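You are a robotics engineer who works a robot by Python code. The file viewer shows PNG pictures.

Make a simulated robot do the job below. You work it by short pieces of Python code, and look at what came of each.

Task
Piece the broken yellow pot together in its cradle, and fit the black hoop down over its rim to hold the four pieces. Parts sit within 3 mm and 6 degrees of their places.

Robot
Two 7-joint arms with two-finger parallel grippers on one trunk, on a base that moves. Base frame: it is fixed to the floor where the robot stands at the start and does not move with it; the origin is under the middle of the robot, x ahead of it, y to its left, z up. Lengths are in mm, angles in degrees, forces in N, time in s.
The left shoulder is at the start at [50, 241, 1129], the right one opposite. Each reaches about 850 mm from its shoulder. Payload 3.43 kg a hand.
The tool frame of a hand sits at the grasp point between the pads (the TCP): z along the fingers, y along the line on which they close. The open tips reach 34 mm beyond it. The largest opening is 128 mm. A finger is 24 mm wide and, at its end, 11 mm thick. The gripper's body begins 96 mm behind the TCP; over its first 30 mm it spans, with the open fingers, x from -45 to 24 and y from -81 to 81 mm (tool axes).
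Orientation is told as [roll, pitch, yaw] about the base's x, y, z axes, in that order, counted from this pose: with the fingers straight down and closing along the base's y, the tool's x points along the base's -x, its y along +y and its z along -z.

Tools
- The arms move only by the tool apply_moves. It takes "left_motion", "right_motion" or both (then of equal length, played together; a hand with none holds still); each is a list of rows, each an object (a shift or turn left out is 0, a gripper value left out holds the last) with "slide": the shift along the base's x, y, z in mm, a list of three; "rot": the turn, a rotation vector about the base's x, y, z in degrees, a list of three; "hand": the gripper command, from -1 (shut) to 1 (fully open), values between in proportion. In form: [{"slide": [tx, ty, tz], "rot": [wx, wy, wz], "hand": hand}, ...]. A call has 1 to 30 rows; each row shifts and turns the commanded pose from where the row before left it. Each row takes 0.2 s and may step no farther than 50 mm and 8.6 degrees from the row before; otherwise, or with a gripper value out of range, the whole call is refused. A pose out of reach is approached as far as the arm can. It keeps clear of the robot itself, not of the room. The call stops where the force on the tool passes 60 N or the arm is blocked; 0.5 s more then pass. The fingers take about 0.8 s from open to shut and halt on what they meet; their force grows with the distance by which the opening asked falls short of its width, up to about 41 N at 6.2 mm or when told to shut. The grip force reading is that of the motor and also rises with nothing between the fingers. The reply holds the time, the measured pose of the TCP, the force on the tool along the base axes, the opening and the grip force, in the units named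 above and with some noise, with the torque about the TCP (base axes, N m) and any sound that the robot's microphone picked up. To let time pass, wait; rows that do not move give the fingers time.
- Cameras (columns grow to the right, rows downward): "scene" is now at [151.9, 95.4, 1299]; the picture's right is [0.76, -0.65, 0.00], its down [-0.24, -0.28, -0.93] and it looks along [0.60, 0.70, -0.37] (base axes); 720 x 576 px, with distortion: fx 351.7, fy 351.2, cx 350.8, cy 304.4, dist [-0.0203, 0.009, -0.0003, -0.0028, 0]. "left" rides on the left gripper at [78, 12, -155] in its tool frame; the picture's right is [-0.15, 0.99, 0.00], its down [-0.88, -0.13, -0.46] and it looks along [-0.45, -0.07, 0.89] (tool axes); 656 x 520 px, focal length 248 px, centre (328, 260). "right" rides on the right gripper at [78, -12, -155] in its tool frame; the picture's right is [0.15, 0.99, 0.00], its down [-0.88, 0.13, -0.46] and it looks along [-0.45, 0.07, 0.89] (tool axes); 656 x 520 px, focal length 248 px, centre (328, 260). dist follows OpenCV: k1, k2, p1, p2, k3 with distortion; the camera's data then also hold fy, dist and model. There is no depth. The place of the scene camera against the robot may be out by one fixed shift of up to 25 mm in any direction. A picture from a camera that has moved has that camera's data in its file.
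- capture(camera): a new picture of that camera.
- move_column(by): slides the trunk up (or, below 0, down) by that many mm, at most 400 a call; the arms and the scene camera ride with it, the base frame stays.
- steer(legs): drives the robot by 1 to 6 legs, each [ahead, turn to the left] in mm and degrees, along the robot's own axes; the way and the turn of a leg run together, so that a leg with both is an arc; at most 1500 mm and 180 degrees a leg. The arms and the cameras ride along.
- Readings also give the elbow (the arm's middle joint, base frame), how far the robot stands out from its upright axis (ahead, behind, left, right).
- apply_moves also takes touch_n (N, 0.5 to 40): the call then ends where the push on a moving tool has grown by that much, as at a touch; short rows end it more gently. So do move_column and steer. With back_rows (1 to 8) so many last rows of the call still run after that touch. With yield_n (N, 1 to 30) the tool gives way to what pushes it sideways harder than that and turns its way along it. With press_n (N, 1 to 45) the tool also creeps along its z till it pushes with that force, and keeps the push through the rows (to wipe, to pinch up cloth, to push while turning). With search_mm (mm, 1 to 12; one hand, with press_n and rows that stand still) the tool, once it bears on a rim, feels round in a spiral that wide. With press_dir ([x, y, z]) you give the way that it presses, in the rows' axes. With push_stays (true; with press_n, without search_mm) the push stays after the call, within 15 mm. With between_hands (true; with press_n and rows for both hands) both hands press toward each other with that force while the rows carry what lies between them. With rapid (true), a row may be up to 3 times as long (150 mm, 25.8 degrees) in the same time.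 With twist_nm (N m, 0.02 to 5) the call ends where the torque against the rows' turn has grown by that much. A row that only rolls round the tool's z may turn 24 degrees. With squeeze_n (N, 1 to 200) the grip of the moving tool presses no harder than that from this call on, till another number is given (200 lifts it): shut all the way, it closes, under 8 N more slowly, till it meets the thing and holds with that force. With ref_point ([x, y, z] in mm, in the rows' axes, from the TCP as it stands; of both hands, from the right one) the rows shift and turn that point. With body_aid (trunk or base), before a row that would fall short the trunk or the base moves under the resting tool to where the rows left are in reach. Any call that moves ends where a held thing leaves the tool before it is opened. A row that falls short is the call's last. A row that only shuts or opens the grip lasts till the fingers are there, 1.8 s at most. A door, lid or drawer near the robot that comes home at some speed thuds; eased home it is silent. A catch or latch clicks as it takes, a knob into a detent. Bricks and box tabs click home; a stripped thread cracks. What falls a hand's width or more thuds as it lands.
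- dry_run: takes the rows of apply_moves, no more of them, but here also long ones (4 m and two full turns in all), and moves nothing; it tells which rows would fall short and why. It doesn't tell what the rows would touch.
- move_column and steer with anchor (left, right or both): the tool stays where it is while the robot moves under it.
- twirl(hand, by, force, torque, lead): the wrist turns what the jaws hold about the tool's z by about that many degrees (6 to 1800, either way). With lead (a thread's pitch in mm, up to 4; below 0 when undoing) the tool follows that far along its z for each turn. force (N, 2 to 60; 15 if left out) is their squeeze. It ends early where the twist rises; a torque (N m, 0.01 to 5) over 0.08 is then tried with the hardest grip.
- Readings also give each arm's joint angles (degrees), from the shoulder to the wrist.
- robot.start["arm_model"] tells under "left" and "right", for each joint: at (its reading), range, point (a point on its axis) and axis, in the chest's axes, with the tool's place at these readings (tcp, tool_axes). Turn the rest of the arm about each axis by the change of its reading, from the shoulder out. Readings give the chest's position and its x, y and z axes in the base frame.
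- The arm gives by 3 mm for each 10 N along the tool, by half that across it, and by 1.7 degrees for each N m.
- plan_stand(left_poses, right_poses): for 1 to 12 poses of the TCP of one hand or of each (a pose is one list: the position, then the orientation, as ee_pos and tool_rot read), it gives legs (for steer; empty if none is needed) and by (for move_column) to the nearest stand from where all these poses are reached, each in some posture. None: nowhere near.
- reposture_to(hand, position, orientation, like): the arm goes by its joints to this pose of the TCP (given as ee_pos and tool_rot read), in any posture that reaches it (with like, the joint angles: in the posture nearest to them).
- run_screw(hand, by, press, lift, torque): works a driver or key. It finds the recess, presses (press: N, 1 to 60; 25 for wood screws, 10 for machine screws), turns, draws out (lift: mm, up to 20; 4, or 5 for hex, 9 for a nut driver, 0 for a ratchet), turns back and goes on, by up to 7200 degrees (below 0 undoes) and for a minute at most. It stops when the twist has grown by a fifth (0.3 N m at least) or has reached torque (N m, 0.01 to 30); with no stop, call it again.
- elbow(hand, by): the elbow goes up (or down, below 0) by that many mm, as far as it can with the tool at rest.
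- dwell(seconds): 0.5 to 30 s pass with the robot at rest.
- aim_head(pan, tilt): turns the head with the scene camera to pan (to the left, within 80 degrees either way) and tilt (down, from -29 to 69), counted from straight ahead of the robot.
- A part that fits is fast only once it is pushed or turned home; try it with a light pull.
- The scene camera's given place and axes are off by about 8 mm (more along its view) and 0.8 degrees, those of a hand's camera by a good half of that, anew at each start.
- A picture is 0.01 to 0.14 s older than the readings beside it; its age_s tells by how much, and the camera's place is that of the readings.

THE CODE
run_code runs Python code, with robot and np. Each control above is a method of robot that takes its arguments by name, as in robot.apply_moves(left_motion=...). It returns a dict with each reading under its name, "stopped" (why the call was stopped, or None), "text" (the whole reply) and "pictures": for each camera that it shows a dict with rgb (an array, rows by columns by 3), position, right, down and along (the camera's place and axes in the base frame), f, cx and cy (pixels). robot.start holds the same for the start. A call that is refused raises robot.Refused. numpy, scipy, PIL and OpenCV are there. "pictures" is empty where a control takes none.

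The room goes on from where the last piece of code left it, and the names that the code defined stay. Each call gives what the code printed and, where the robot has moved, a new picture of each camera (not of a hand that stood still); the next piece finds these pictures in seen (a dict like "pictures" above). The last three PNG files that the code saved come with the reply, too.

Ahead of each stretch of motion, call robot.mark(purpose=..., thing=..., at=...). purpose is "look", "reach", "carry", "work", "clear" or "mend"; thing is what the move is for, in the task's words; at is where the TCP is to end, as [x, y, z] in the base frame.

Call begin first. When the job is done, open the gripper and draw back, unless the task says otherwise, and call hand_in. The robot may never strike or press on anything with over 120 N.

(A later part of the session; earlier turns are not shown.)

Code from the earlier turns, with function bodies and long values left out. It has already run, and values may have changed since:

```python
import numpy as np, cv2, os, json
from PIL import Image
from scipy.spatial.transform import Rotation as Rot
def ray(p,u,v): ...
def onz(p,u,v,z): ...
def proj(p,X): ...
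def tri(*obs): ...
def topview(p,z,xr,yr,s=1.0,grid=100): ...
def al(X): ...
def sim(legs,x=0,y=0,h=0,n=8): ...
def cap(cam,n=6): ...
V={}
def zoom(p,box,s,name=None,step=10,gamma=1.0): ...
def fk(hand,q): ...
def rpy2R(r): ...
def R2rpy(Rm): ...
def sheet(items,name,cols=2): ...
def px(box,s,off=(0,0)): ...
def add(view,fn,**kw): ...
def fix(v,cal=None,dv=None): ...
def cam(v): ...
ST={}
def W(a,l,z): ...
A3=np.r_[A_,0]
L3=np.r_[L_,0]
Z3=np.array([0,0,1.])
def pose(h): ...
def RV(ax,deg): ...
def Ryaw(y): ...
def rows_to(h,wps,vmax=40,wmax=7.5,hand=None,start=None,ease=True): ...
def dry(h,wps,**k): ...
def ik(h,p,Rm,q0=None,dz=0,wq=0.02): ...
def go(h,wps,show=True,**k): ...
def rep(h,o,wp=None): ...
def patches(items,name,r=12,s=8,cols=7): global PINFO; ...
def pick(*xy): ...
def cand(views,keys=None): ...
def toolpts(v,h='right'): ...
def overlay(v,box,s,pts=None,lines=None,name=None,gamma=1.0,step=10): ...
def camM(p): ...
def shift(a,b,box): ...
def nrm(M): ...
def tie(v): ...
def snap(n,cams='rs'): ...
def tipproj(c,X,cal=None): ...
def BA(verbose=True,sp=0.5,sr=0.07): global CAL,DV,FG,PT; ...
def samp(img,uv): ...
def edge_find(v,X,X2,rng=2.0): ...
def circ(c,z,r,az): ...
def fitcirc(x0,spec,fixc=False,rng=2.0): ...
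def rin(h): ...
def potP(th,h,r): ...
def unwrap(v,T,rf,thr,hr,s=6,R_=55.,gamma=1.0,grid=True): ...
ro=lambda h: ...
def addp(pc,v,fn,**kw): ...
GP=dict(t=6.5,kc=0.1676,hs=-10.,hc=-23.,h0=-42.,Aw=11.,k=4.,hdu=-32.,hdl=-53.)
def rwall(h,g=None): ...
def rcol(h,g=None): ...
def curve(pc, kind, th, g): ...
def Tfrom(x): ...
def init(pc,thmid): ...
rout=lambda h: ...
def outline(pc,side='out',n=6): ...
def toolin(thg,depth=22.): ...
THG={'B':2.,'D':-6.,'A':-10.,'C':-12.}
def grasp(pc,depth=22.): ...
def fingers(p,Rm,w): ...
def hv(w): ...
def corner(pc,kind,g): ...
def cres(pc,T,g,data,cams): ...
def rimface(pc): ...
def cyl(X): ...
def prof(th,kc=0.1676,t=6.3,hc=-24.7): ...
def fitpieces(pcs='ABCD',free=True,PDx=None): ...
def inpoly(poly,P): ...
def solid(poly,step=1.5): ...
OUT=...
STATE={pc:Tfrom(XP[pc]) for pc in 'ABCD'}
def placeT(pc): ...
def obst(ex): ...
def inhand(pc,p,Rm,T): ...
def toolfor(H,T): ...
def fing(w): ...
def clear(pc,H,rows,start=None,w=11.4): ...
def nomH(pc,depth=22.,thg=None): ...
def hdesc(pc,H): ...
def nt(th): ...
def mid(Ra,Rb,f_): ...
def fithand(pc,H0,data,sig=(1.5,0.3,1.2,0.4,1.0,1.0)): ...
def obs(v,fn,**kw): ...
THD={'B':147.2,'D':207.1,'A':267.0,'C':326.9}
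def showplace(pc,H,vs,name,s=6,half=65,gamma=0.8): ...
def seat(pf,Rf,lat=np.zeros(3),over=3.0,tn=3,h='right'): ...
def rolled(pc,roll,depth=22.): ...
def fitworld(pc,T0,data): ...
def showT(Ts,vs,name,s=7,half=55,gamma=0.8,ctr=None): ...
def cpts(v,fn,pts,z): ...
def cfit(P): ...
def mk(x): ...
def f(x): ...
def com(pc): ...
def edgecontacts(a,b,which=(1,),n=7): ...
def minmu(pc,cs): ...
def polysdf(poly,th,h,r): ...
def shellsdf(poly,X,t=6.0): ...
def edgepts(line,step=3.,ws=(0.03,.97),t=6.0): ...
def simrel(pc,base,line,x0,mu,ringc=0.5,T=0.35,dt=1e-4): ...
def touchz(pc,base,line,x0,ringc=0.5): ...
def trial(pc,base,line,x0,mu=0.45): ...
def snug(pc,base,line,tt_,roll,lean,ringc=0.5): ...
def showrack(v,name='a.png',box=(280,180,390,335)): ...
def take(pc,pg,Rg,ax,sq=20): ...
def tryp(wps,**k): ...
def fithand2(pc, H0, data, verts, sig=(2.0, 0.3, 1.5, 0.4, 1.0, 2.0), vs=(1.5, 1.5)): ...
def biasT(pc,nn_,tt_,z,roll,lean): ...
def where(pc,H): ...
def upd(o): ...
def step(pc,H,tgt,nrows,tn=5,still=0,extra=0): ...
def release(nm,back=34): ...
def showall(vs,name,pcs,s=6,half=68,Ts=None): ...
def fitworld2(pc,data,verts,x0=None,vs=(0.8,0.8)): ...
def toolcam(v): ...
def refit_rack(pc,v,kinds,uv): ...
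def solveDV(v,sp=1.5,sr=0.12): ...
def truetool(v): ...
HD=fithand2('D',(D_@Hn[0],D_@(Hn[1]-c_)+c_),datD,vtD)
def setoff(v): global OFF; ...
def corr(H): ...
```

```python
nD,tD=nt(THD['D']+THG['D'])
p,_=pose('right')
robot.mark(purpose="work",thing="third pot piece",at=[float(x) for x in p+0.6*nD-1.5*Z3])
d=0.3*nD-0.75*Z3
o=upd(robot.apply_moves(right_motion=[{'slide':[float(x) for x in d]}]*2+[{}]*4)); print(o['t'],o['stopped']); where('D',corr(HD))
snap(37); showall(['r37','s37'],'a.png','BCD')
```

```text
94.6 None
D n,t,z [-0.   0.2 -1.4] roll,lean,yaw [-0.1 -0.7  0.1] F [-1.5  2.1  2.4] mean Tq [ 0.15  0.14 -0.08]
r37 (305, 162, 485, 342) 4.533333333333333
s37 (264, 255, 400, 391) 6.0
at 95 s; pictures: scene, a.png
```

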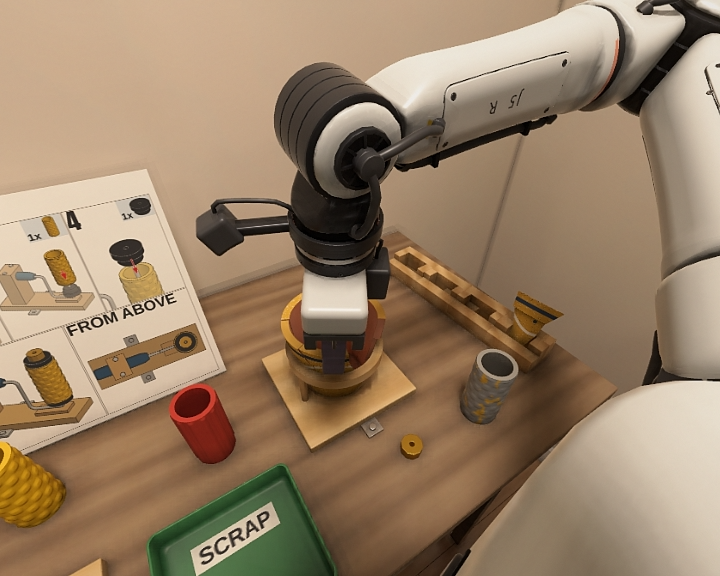

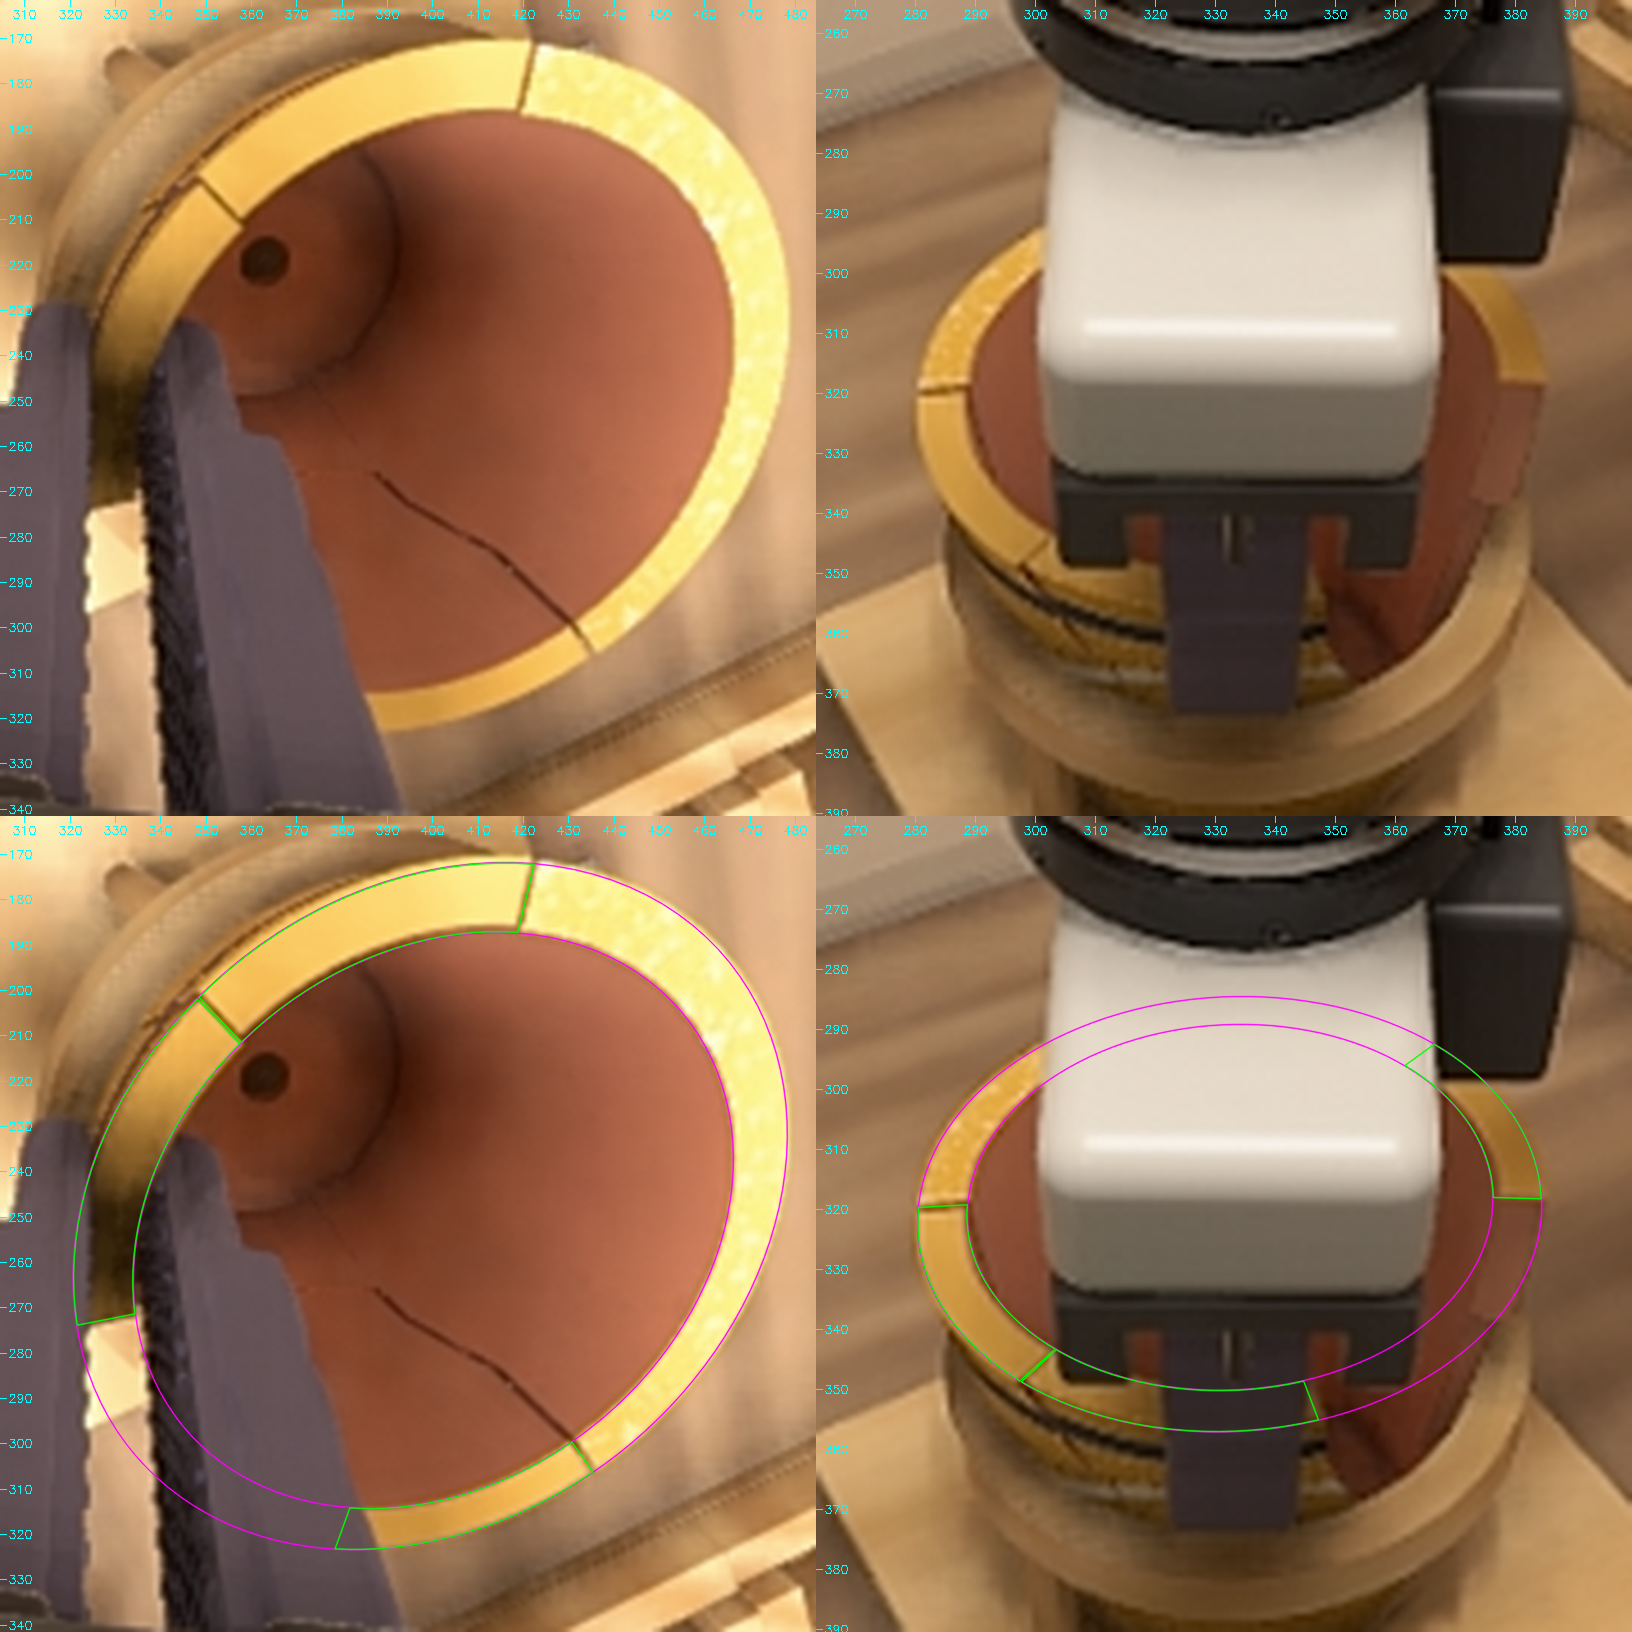

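```python
for pc in 'BDAC': print(pc,[(round(a+THD[pc],1),round(b,1)) for a,b in OUT[pc]])
im1=zoom(V['s36'],(285,325,385,395),9,gamma=.7); im2=zoom(V['s37'],(285,325,385,395),9,gamma=.7)
Image.fromarray(np.hstack([im1,im2])).save('a.png')
im1=zoom(V['r36'],(320,170,420,270),9,gamma=.7); im2=zoom(V['r37'],(320,170,420,270),9,gamma=.7)
Image.fromarray(np.hstack([im1,im2])).save('b.png')
```

```text
B [(119.9, 0), (126.9, -25), (129.2, -48), (139.5, -64), (195.2, -88), (182.2, -48), (179.2, -25), (169.3, 0)]
D [(169.7, 0), (179.6, -25), (182.6, -48), (195.8, -88), (238.6, -74), (236.6, -50), (225.9, -25), (222.4, 0)]
A [(223.2, 0), (226.5, -25), (237.0, -50), (239.0, -74), (268.5, -86), (279.5, -49), (281.0, -25), (291.5, 0)]
C [(293.2, 0), (281.5, -24.5), (279.9, -49), (268.1, -84), (328.0, -62.6), (330.2, -49), (339.5, -25), (342.7, 0)]
at 95 s; pictures: a.png, b.png
```

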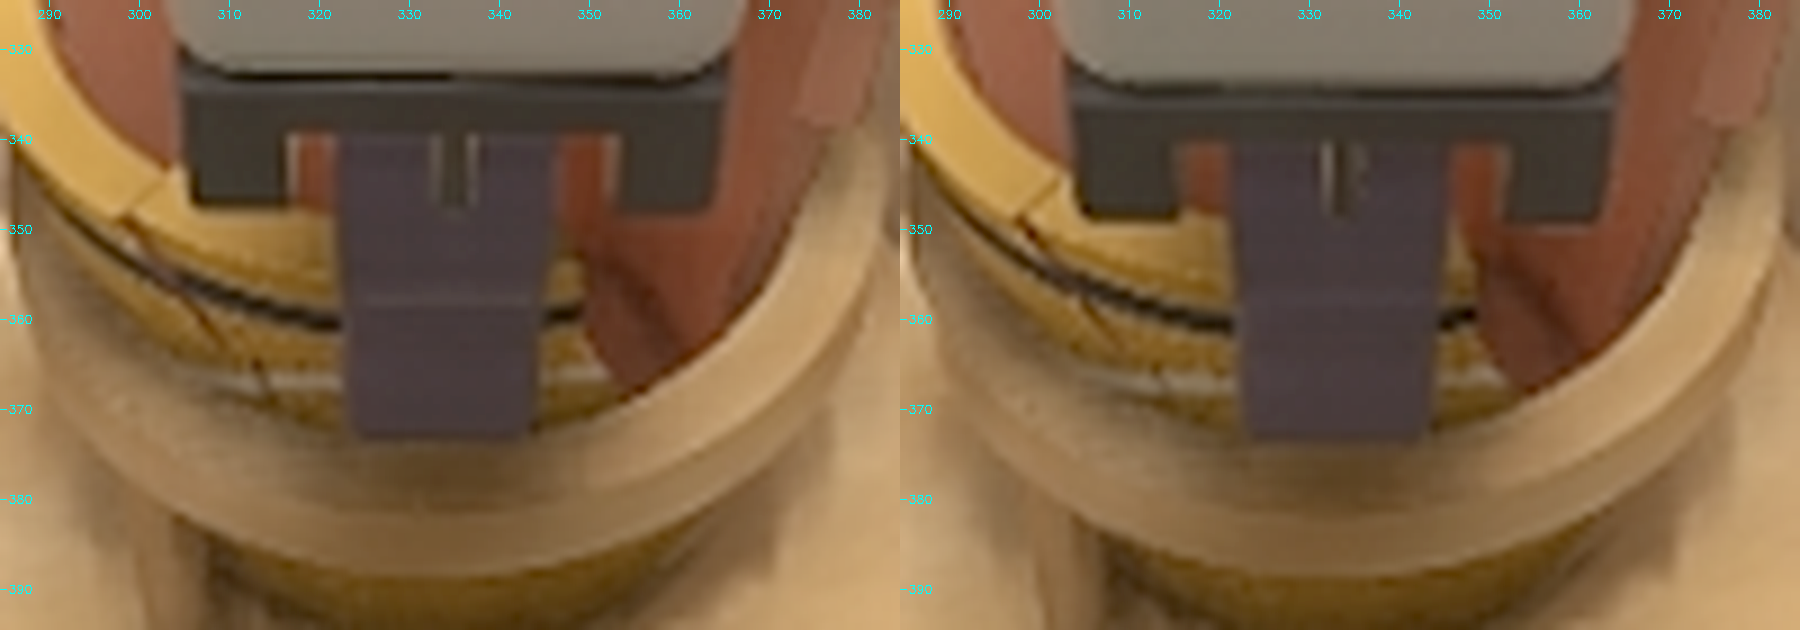

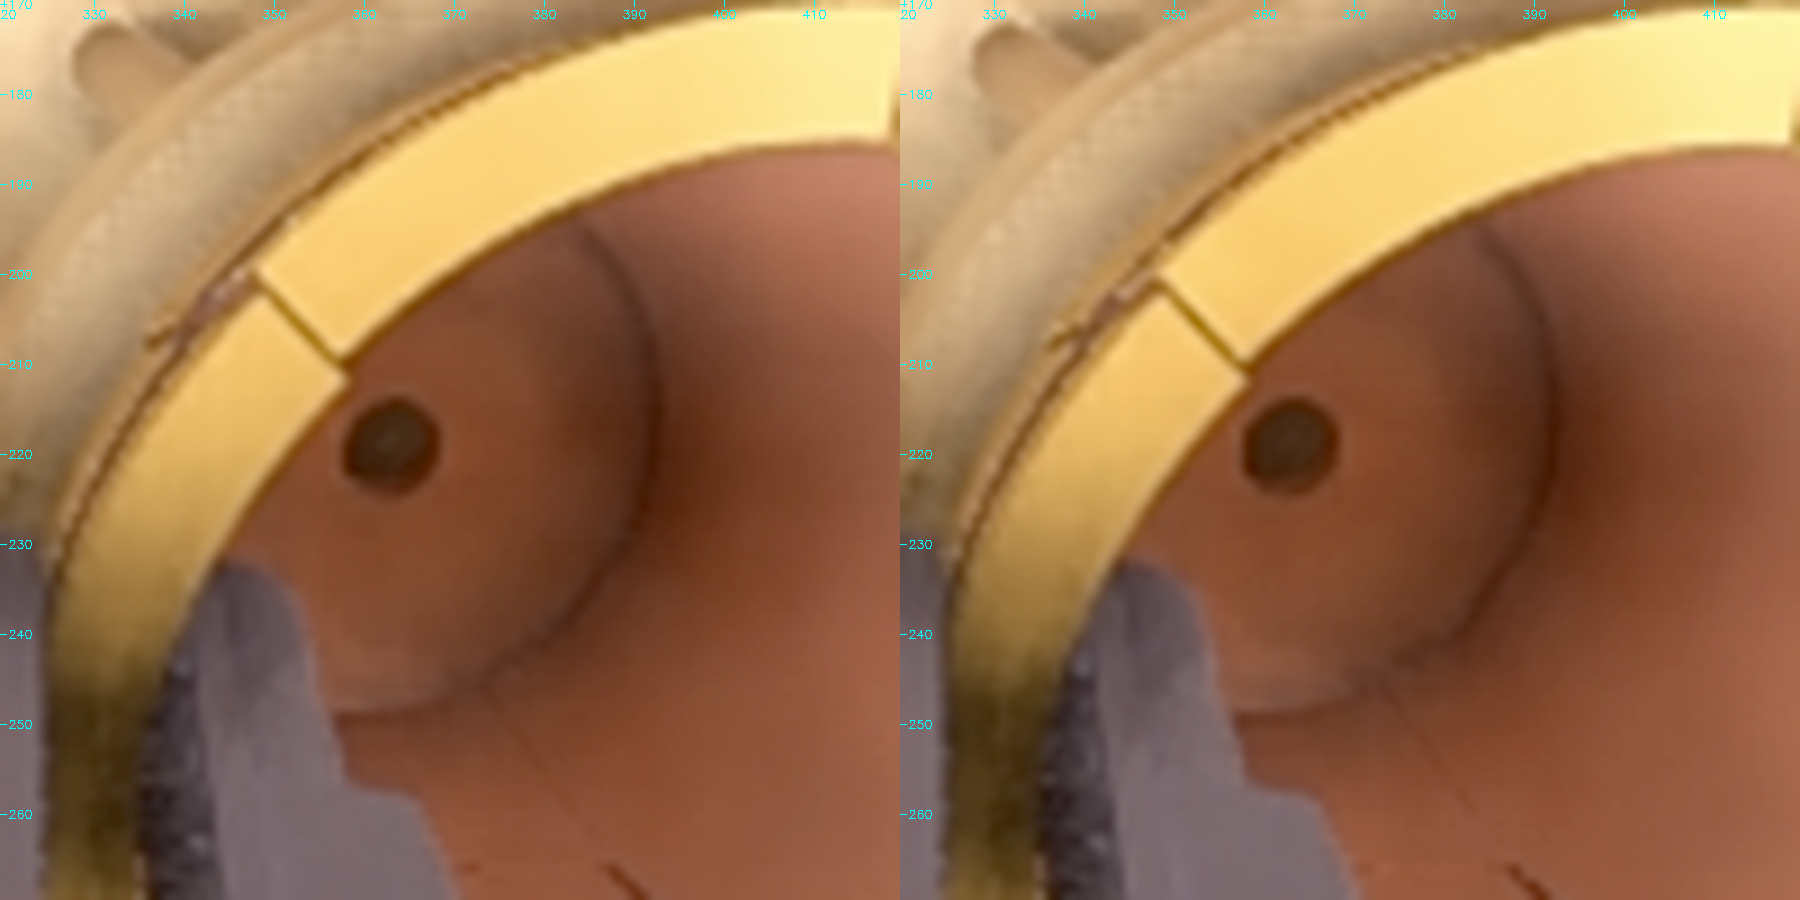

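```python
d=0.3*tD-0.6*Z3
o=upd(robot.apply_moves(right_motion=[{'slide':[float(x) for x in d]}]*2+[{}]*4)); print(o['t'],o['stopped']); where('D',corr(HD))
snap(38)
im1=zoom(V['r37'],(320,170,420,270),9,gamma=.7); im2=zoom(V['r38'],(320,170,420,270),9,gamma=.7)
im3=zoom(V['s37'],(285,325,385,395),9,gamma=.7); im4=zoom(V['s38'],(285,325,385,395),9,gamma=.7)
Image.fromarray(np.vstack([np.hstack([im1,im2]),np.hstack([im3,im4])])).save('b.png')
```

```text
95.9 None
D n,t,z [-0.   0.4 -1.5] roll,lean,yaw [-0.2 -0.9  0.1] F [0.  2.1 4.3] mean Tq [ 0.09  0.08 -0.02]
at 96 s; pictures: scene, b.png
```

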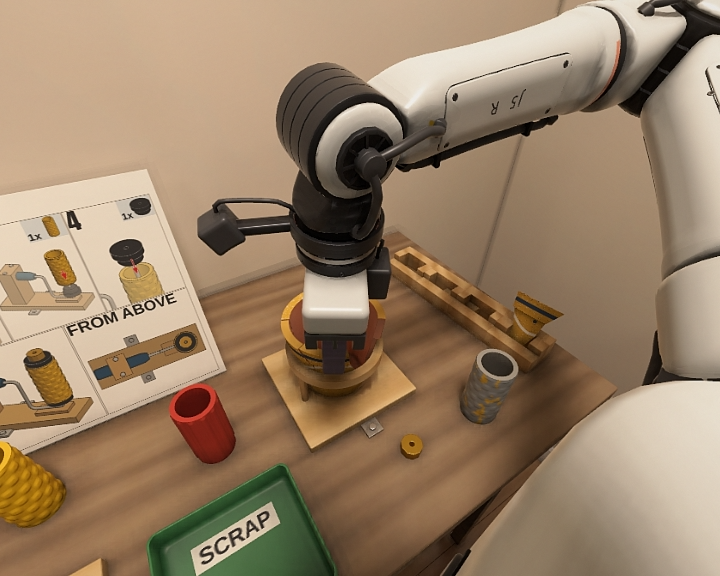

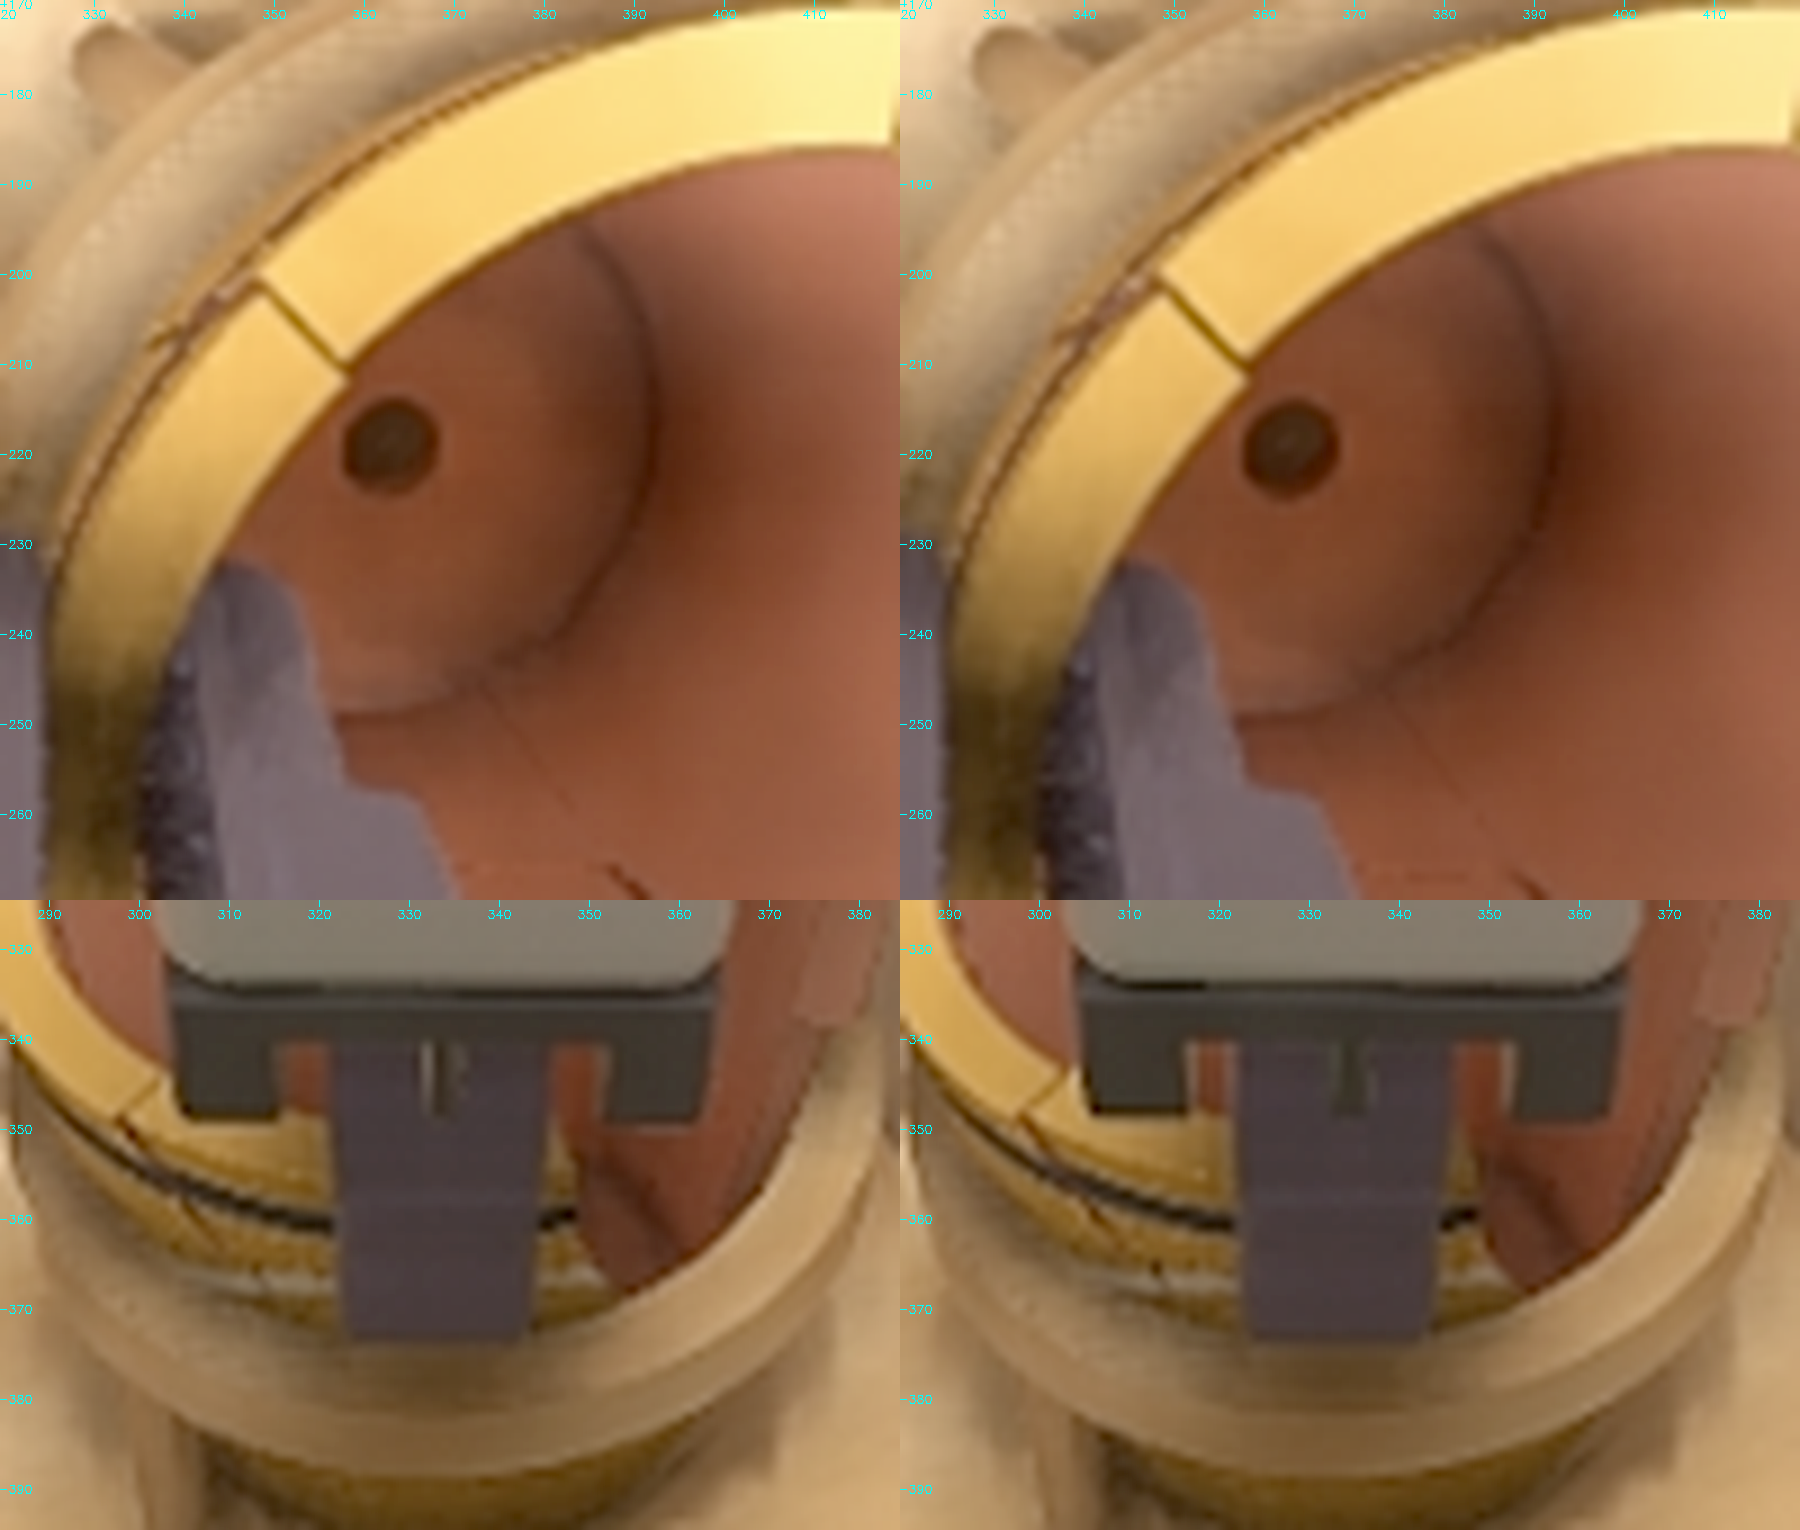

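```python
release("third pot piece"); snap(39); showall(['r39','s39'],'a.png','BCD')
```

```text
t=98.3 stop=None pos=[ 739.6  419.  1010.6] rpy=[8.6, 2.7, -62.9] F=[-0.2, 0.0, 0.6] T=[-0.01, 0.02, -0.02] w=29.7 g=0.1 q=[-42.1, 121.3, 63.3, 134.0, -71.5, 86.8, 25.5] chest=[411.0, 168.6, 1132.5]
  | right joints allow a turn about the tool's z of: [150.0, -200.0]
r39 (299, 147, 479, 327) 4.533333333333333
s39 (265, 255, 401, 391) 6.0
at 98 s; pictures: scene, right, a.png
```

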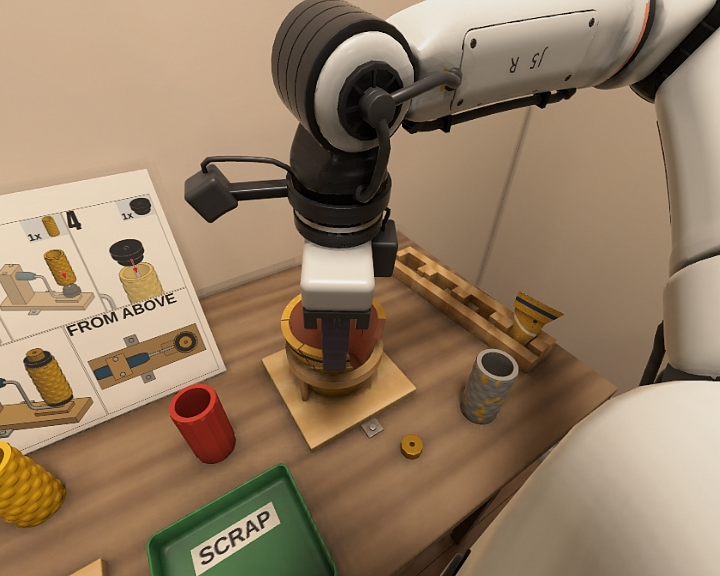

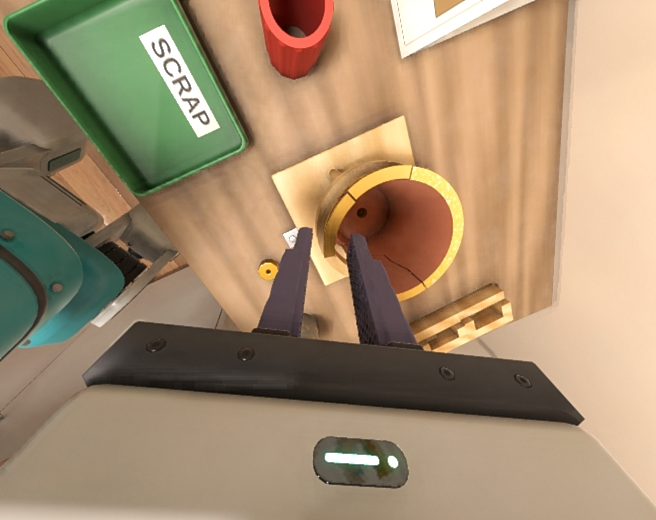

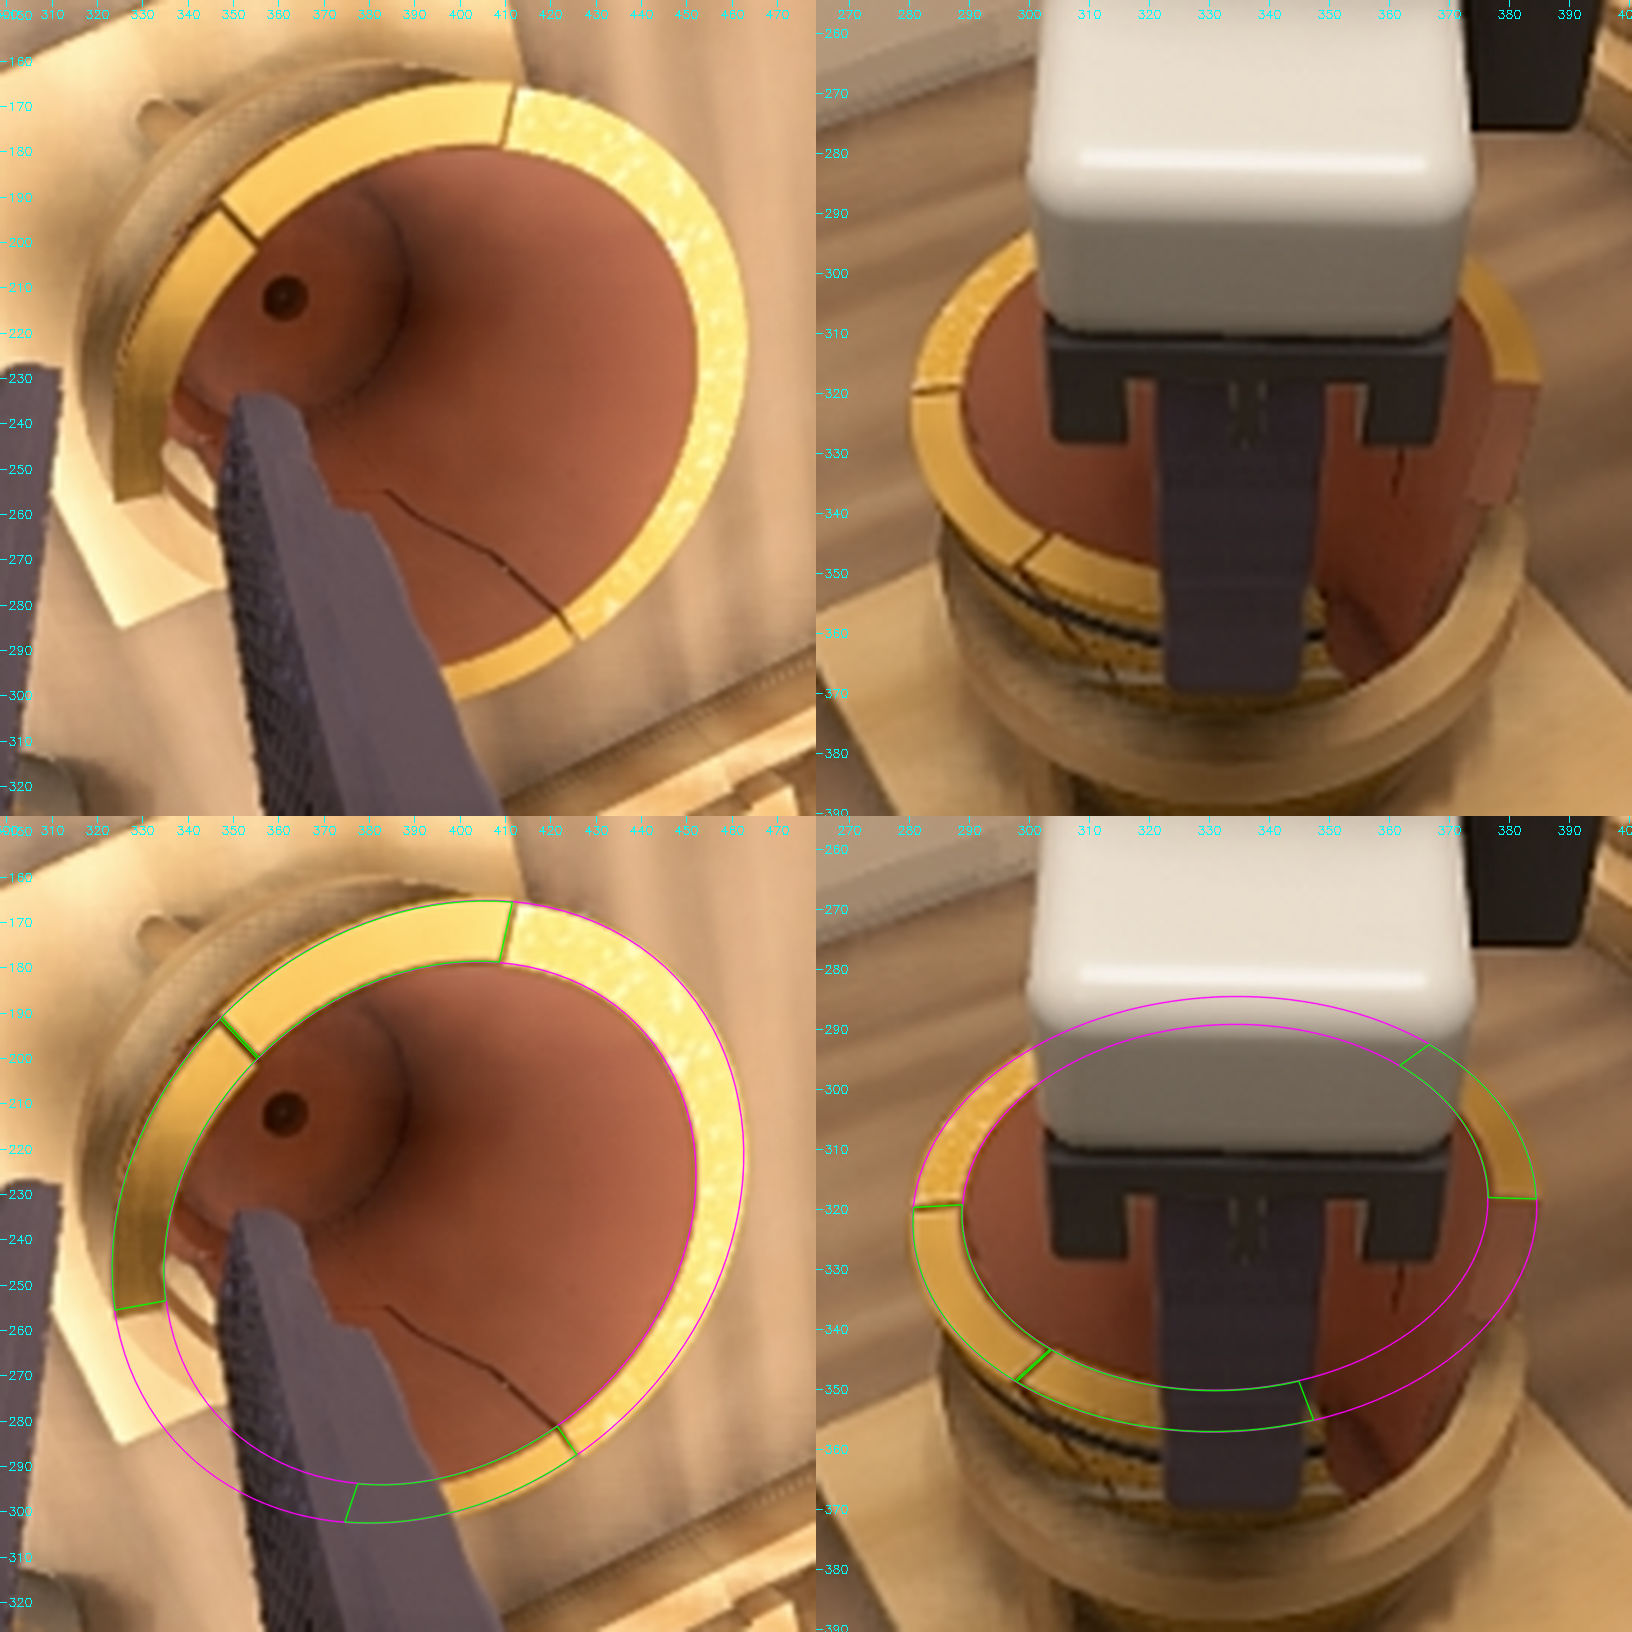

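```python
STATE['D']=placeT('D')
pg,Rg=grasp('A'); print(al(pg),pg,R2rpy(Rg))
T=STATE['A']; X=outline('A')@T[0].T+T[1]
c=proj(cam('s39'),X.mean(0))[0].astype(int); box=(c[0]-45,c[1]-45,c[0]+45,c[1]+55)
ln=[X,rimface('A')@T[0].T+T[1]]
Image.fromarray(np.hstack([zoom(V['s39'],box,9),overlay('s39',box,9,lines=ln,pts=curve('A','dot',[0],GP)@T[0].T+T[1])])).save('a.png')
print(sorted(V.keys()))
for v in V:
    if v[0]=='r':
        try:
            p,Rm=toolpts(v); print(v,np.round(al(p)),round(p[2]),np.round(R2rpy(Rm)), np.round(proj(cam(v),X.mean(0))[0]))
        except Exception as e: pass
```

```text
[ 709.605 -731.959] [998.599 205.193 940.491] [ -23.944   -1.02  -117.497]
['l0', 'l1', 'r0', 'r1', 'r10', 'r11', 'r12', 'r13', 'r14', 'r15', 'r16', 'r17', 'r18', 'r19', 'r2', 'r20', 'r21', 'r22', 'r23', 'r24', 'r25', 'r26', 'r27', 'r28', 'r29', 'r3', 'r30', 'r31', 'r32', 'r33', 'r34', 'r35', 'r36', 'r37', 'r38', 'r39', 'r4', 'r5', 'r6', 'r7', 'r8', 'r9', 's0', 's1', 's10', 's11', 's12', 's13', 's14', 's15', 's16', 's17', 's18', 's19', 's2', 's20', 's21', 's22', 's23', 's24', 's25', 's26', 's27', 's28', 's29', 's3', 's30', 's31', 's32', 's33', 's34', 's35', 's36', 's37', 's38', 's39', 's4', 's5', 's6', 's7', 's8', 's9']
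r0 [ 188. -240.] 1200 [0. 0. 0.] [355. 415.]
r1 [ 647. -145.] 1200 [ 0.  0. 73.] [-42.  59.]
r2 [ 767. -325.] 1036 [ 0.  0. 20.] [ 78. 301.]
r3 [ 793. -490.] 1029 [ -0.  -0. -20.] [224. 323.]
r4 [ 829. -651.] 997 [ -0.   0. -45.] [232. 273.]
r5 [ 829. -651.] 997 [  0.   0. -45.] [233. 273.]
r6 [ 799. -755.] 986 [ -29.   -3. -125.] [329. 285.]
r7 [ 796. -733.] 945 [ -31.   -4. -125.] [332. 308.]
r8 [ 795. -734.] 943 [ -31.   -4. -125.] [330. 308.]
r9 [ 794. -757.] 981 [ -31.   -4. -125.] [329. 284.]
r10 [ 807. -371.] 1040 [   9.    0. -121.] [496. 287.]
r11 [ 806. -369.] 989 [   9.   -1. -120.] [521. 305.]
r12 [ 809. -367.] 981 [   9.   -1. -121.] [527. 309.]
r13 [ 807. -361.] 1016 [   9.   -1. -121.] [512. 294.]
r14 [ 951. -736.] 969 [ -31.    4. -123.] [310. 397.]
r15 [ 852. -745.] 968 [ -29.    9. -112.] [291. 334.]
r16 [ 849. -727.] 939 [ -29.    9. -112.] [289. 353.]
r17 [ 848. -750.] 977 [ -30.    9. -112.] [294. 326.]
r18 [ 796. -487.] 1038 [10.  0. 49.] [ 57. 123.]
r19 [ 797. -486.] 990 [ 8. -1. 47.] [ 17. 130.]
r20 [ 799. -489.] 980 [ 9. -1. 47.] [  4. 129.]
r21 [ 799. -490.] 979 [ 9. -1. 47.] [  4. 129.]
r22 [ 796. -495.] 1012 [ 8. -1. 47.] [ 53. 129.]
r23 [ 808. -349.] 1013 [-16.   0.  60.] [82. 60.]
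r24 [ 808. -361.] 979 [-16.   1.  60.] [58. 53.]
r25 [ 809. -368.] 987 [-8.  1. 60.] [-1. 36.]
r26 [ 809. -368.] 983 [-9.  1. 60.] [-4. 34.]
r27 [ 809. -367.] 982 [-9.  1. 60.] [-3. 33.]
r28 [ 808. -361.] 1012 [-8.  1. 60.] [25. 43.]
r29 [ 948. -736.] 970 [ -30.    4. -121.] [305. 395.]
r30 [ 948. -736.] 970 [ -29.    4. -121.] [304. 395.]
r31 [ 946. -725.] 939 [ -30.    4. -123.] [307. 419.]
r32 [ 946. -742.] 973 [ -30.    4. -123.] [310. 392.]
r33 [ 761. -403.] 1038 [  9.   2. -63.] [353. 372.]
r34 [ 756. -402.] 991 [  9.   3. -63.] [365. 400.]
r35 [ 757. -402.] 987 [  9.   3. -63.] [366. 403.]
r36 [ 757. -400.] 981 [  9.   3. -63.] [364. 406.]
r37 [ 757. -399.] 981 [  9.   3. -63.] [364. 406.]
r38 [ 757. -400.] 981 [  9.   3. -63.] [365. 406.]
r39 [ 751. -399.] 1011 [  9.   3. -63.] [363. 389.]
at 98 s; pictures: a.png
```

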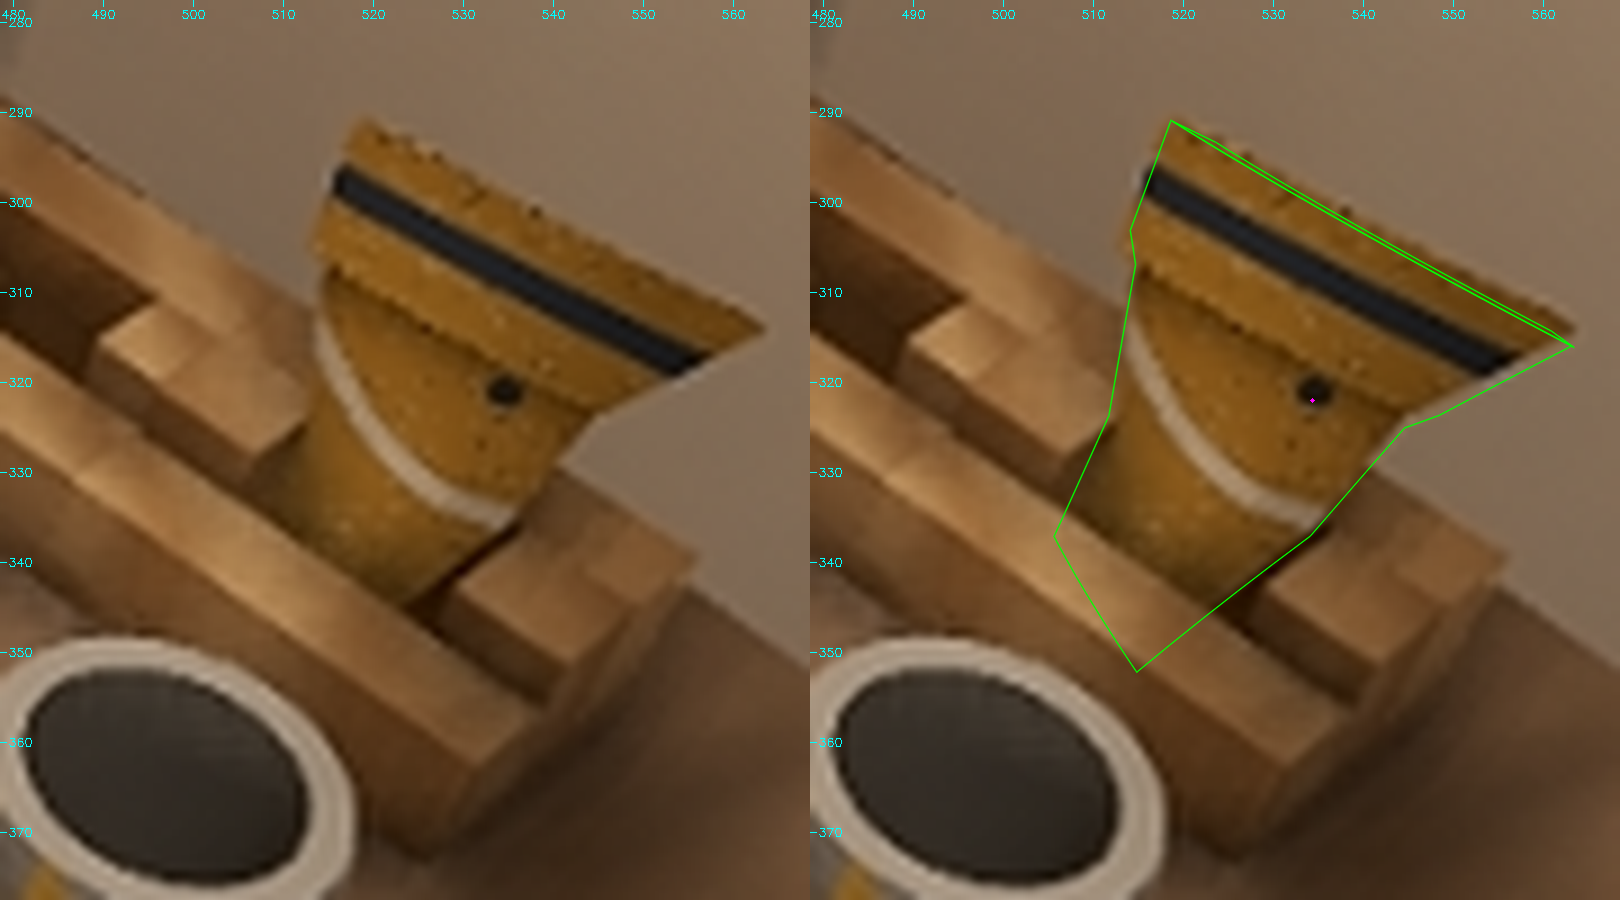

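```python
p0,R0_=pose('right'); ax=Rg[:,2]
pre=pg-34*ax; print(al(pre),pre[2])
wA=[(W(748,-420,1038),mid(R0_,Rg,0.08)),(W(722,-640,1035),mid(R0_,Rg,0.65)),(pg-68*ax,Rg),(pre,Rg)]
o=dry('right',wA,vmax=42)
rows=rows_to('right',wA,vmax=42); clear('none',None,rows,w=30)
q=ik('right',pre,Rg,np.array(ST['right_joint angles'])); print(q)
print(ik('right',pg,Rg,np.array(ST['right_joint angles'])))
pf,Rf=toolfor(nomH('A'),placeT('A')); print(al(pf),pf[2],R2rpy(Rf)); print(ik('right',pf,Rf,np.array(ST['right_joint angles'])))
print([j['range'] for j in robot.start['arm_model']['right']['joints']] if 'joints' in robot.start['arm_model']['right'] else robot.start['arm_model']['right'])
```

```text
[ 711.36  -745.657] 971.5598978825815
12 rows
every row is in reach
[[ 0.   0.   0.   0.   0.   0.   0.   0.   0.   0.   0.   0.   0.   0.   0.   0.   0.   0.   0.   0.   0.   0.   0.   0. ]
 [18.5 26.9 31.  36.  39.5 37.8 39.2 46.5 57.5 68.5 68.7 67.3 67.9 70.8 76.2 69.6 57.6 53.2 52.  53.4 44.9 35.3 24.7 15.2]
 [ 0.   0.   0.   0.   0.   0.   0.   0.   0.   0.   0.   0.   0.   0.   0.   0.   0.   0.   0.   0.   0.   0.   0.   0. ]]
(array([-66.,  63.,  89.,  94., -74., 115.,  -3.]), 2.2, array([ 898.,  -42., 1082.]))
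(array([-56.,  60.,  80.,  98., -78., 115.,  -2.]), 0.0, array([ 891.,  -40., 1053.]))
[ 752.001 -449.298] 981.1771098288725 [  9.514   0.    -13.   ]
(array([-44., 102.,  61., 139., -79.,  89., -35.]), 0.0, array([ 962.,  122., 1184.]))
{'at': [121.84, 2.78, -66.12, 83.43, -57.86, 115.16, -85.08], 'range': [[-66.0, 170.0], [-23.0, 147.0], [-147.0, 147.0], [2.0, 144.0], [-164.0, 164.0], [-115.0, 115.0], [-172.0, 172.0]], 'point': [[50.0, -176.8, 0.0], [50.0, -241.2, 0.0], [128.9, -245.7, 49.0], [309.5, -237.9, 170.7], [319.3, -154.4, 221.1], [303.5, 29.6, 307.9], [303.5, 29.6, 252.9]], 'axis': [[0.0, -1.0, 0.0], [0.5276, 0.0, -0.8495], [0.8485, -0.0484, 0.5269], [-0.4991, -0.4044, 0.7664], [-0.0777, 0.9018, 0.4252], [-0.9963, -0.0859, 0.0001], [-0.0001, 0.0, -1.0]], 'slides': [False, False, False, False, False, False, False], 'tcp': [303.5, 29.6, 71.9], 'tool_axes': [[-1.0, -0.0001, 0.0001], [-0.0001, 1.0, 0.0], [-0.0001, 0.0, -1.0]]}
at 98 s; pictures: scene
```

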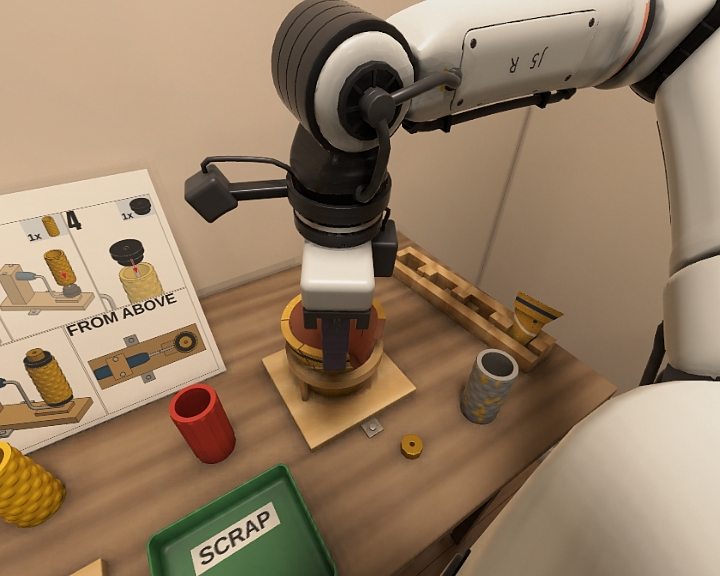

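```python
up=STATE['A'][0]@Z3; print('piece axis',up@A3,up@L3,up[2],'tool axis',-ax@A3,-ax@L3,-ax[2])
HA0=nomH('A')
ph,Rh=toolfor(HA0,biasT('A',0,0,60,0,-1))
Rv=RV(L3,-8)@Ryaw(-105) if 'Ryaw' in globals() else None
seq=wA+[(pg,Rg),(pg-42*ax,Rg),(W(725,-735,1030),mid(Rg,Rv,0.6)),(W(760,-620,1065),RV(L3,-8)@Ryaw(-65)),(W(752,-490,1075),mid(RV(L3,-8)@Ryaw(-65),Rh,0.8)),(ph,Rh),(pf,Rf)]
def longrows(h,seq,start=None,nsub=2):
    p,Rm=start or pose(h); rows=[]
    for P,Q in seq:
        rv=Rot.from_matrix(Q@Rm.T).as_rotvec(degrees=True)
        rows+=[{'slide':[float(x) for x in (P-p)/nsub],'rot':[float(x) for x in rv/nsub]}]*nsub; p,Rm=P,Q
    return rows
print(robot.dry_run(right_motion=longrows('right',seq))['text'])
q=np.array(ST['right_joint angles'])
for P,Q in seq:
    r=ik('right',P,Q,q); q=r[0]; print(np.round(al(P)),round(P[2]),np.round(R2rpy(Q)),r)
```

```text
piece axis 0.06288348502759797 -0.5479357062904529 0.8341535404724761 tool axis 0.051607532894280835 -0.402879528223961 0.9137968856844527
every row is in reach
[ 748. -420.] 1038 [  6.   4. -67.] (array([-38., 116.,  65., 132., -66.,  92.,  24.]), 0.0, array([ 945.,  165., 1246.]))
[ 722. -640.] 1035 [-13.   4. -99.] (array([-66.,  71.,  98., 116., -68., 115.,   7.]), 7.7, array([ 922.,  -11., 1102.]))
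[ 713. -759.] 1003 [ -24.   -1. -117.] (array([-66.,  63.,  93.,  93., -74., 115.,  -3.]), 24.0, array([ 898.,  -41., 1084.]))
[ 711. -746.] 972 [ -24.   -1. -117.] (array([-66.,  63.,  89.,  94., -74., 115.,  -3.]), 2.2, array([ 898.,  -42., 1082.]))
[ 710. -732.] 940 [ -24.   -1. -117.] (array([-66.,  61.,  84.,  98., -75., 110.,  -3.]), 0.0, array([ 890.,  -50., 1076.]))
[ 712. -749.] 979 [ -24.   -1. -117.] (array([-66.,  63.,  90.,  94., -74., 115.,  -3.]), 7.4, array([ 898.,  -42., 1082.]))
[ 725. -735.] 1030 [  -8.    5. -110.] (array([-66.,  64., 100., 108., -81., 115.,  -1.]), 18.5, array([ 901.,  -39., 1088.]))
[ 760. -620.] 1065 [  7.   4. -65.] (array([-66.,  80., 103., 122., -78., 115., -17.]), 10.5, array([ 943.,   27., 1123.]))
[ 752. -490.] 1075 [  8.   1. -23.] (array([-66., 100., 105., 129., -68., 111., -30.]), 0.0, array([ 964.,  123., 1168.]))
[ 752. -449.] 1041 [  9.   0. -13.] (array([-66., 105.,  98., 133., -71., 103., -34.]), 0.0, array([ 964.,  148., 1175.]))
[ 752. -449.] 981 [ 10.   0. -13.] (array([-66., 100.,  85., 139., -81.,  94., -34.]), 0.0, array([ 965.,  128., 1162.]))
at 98 s; pictures: scene
```

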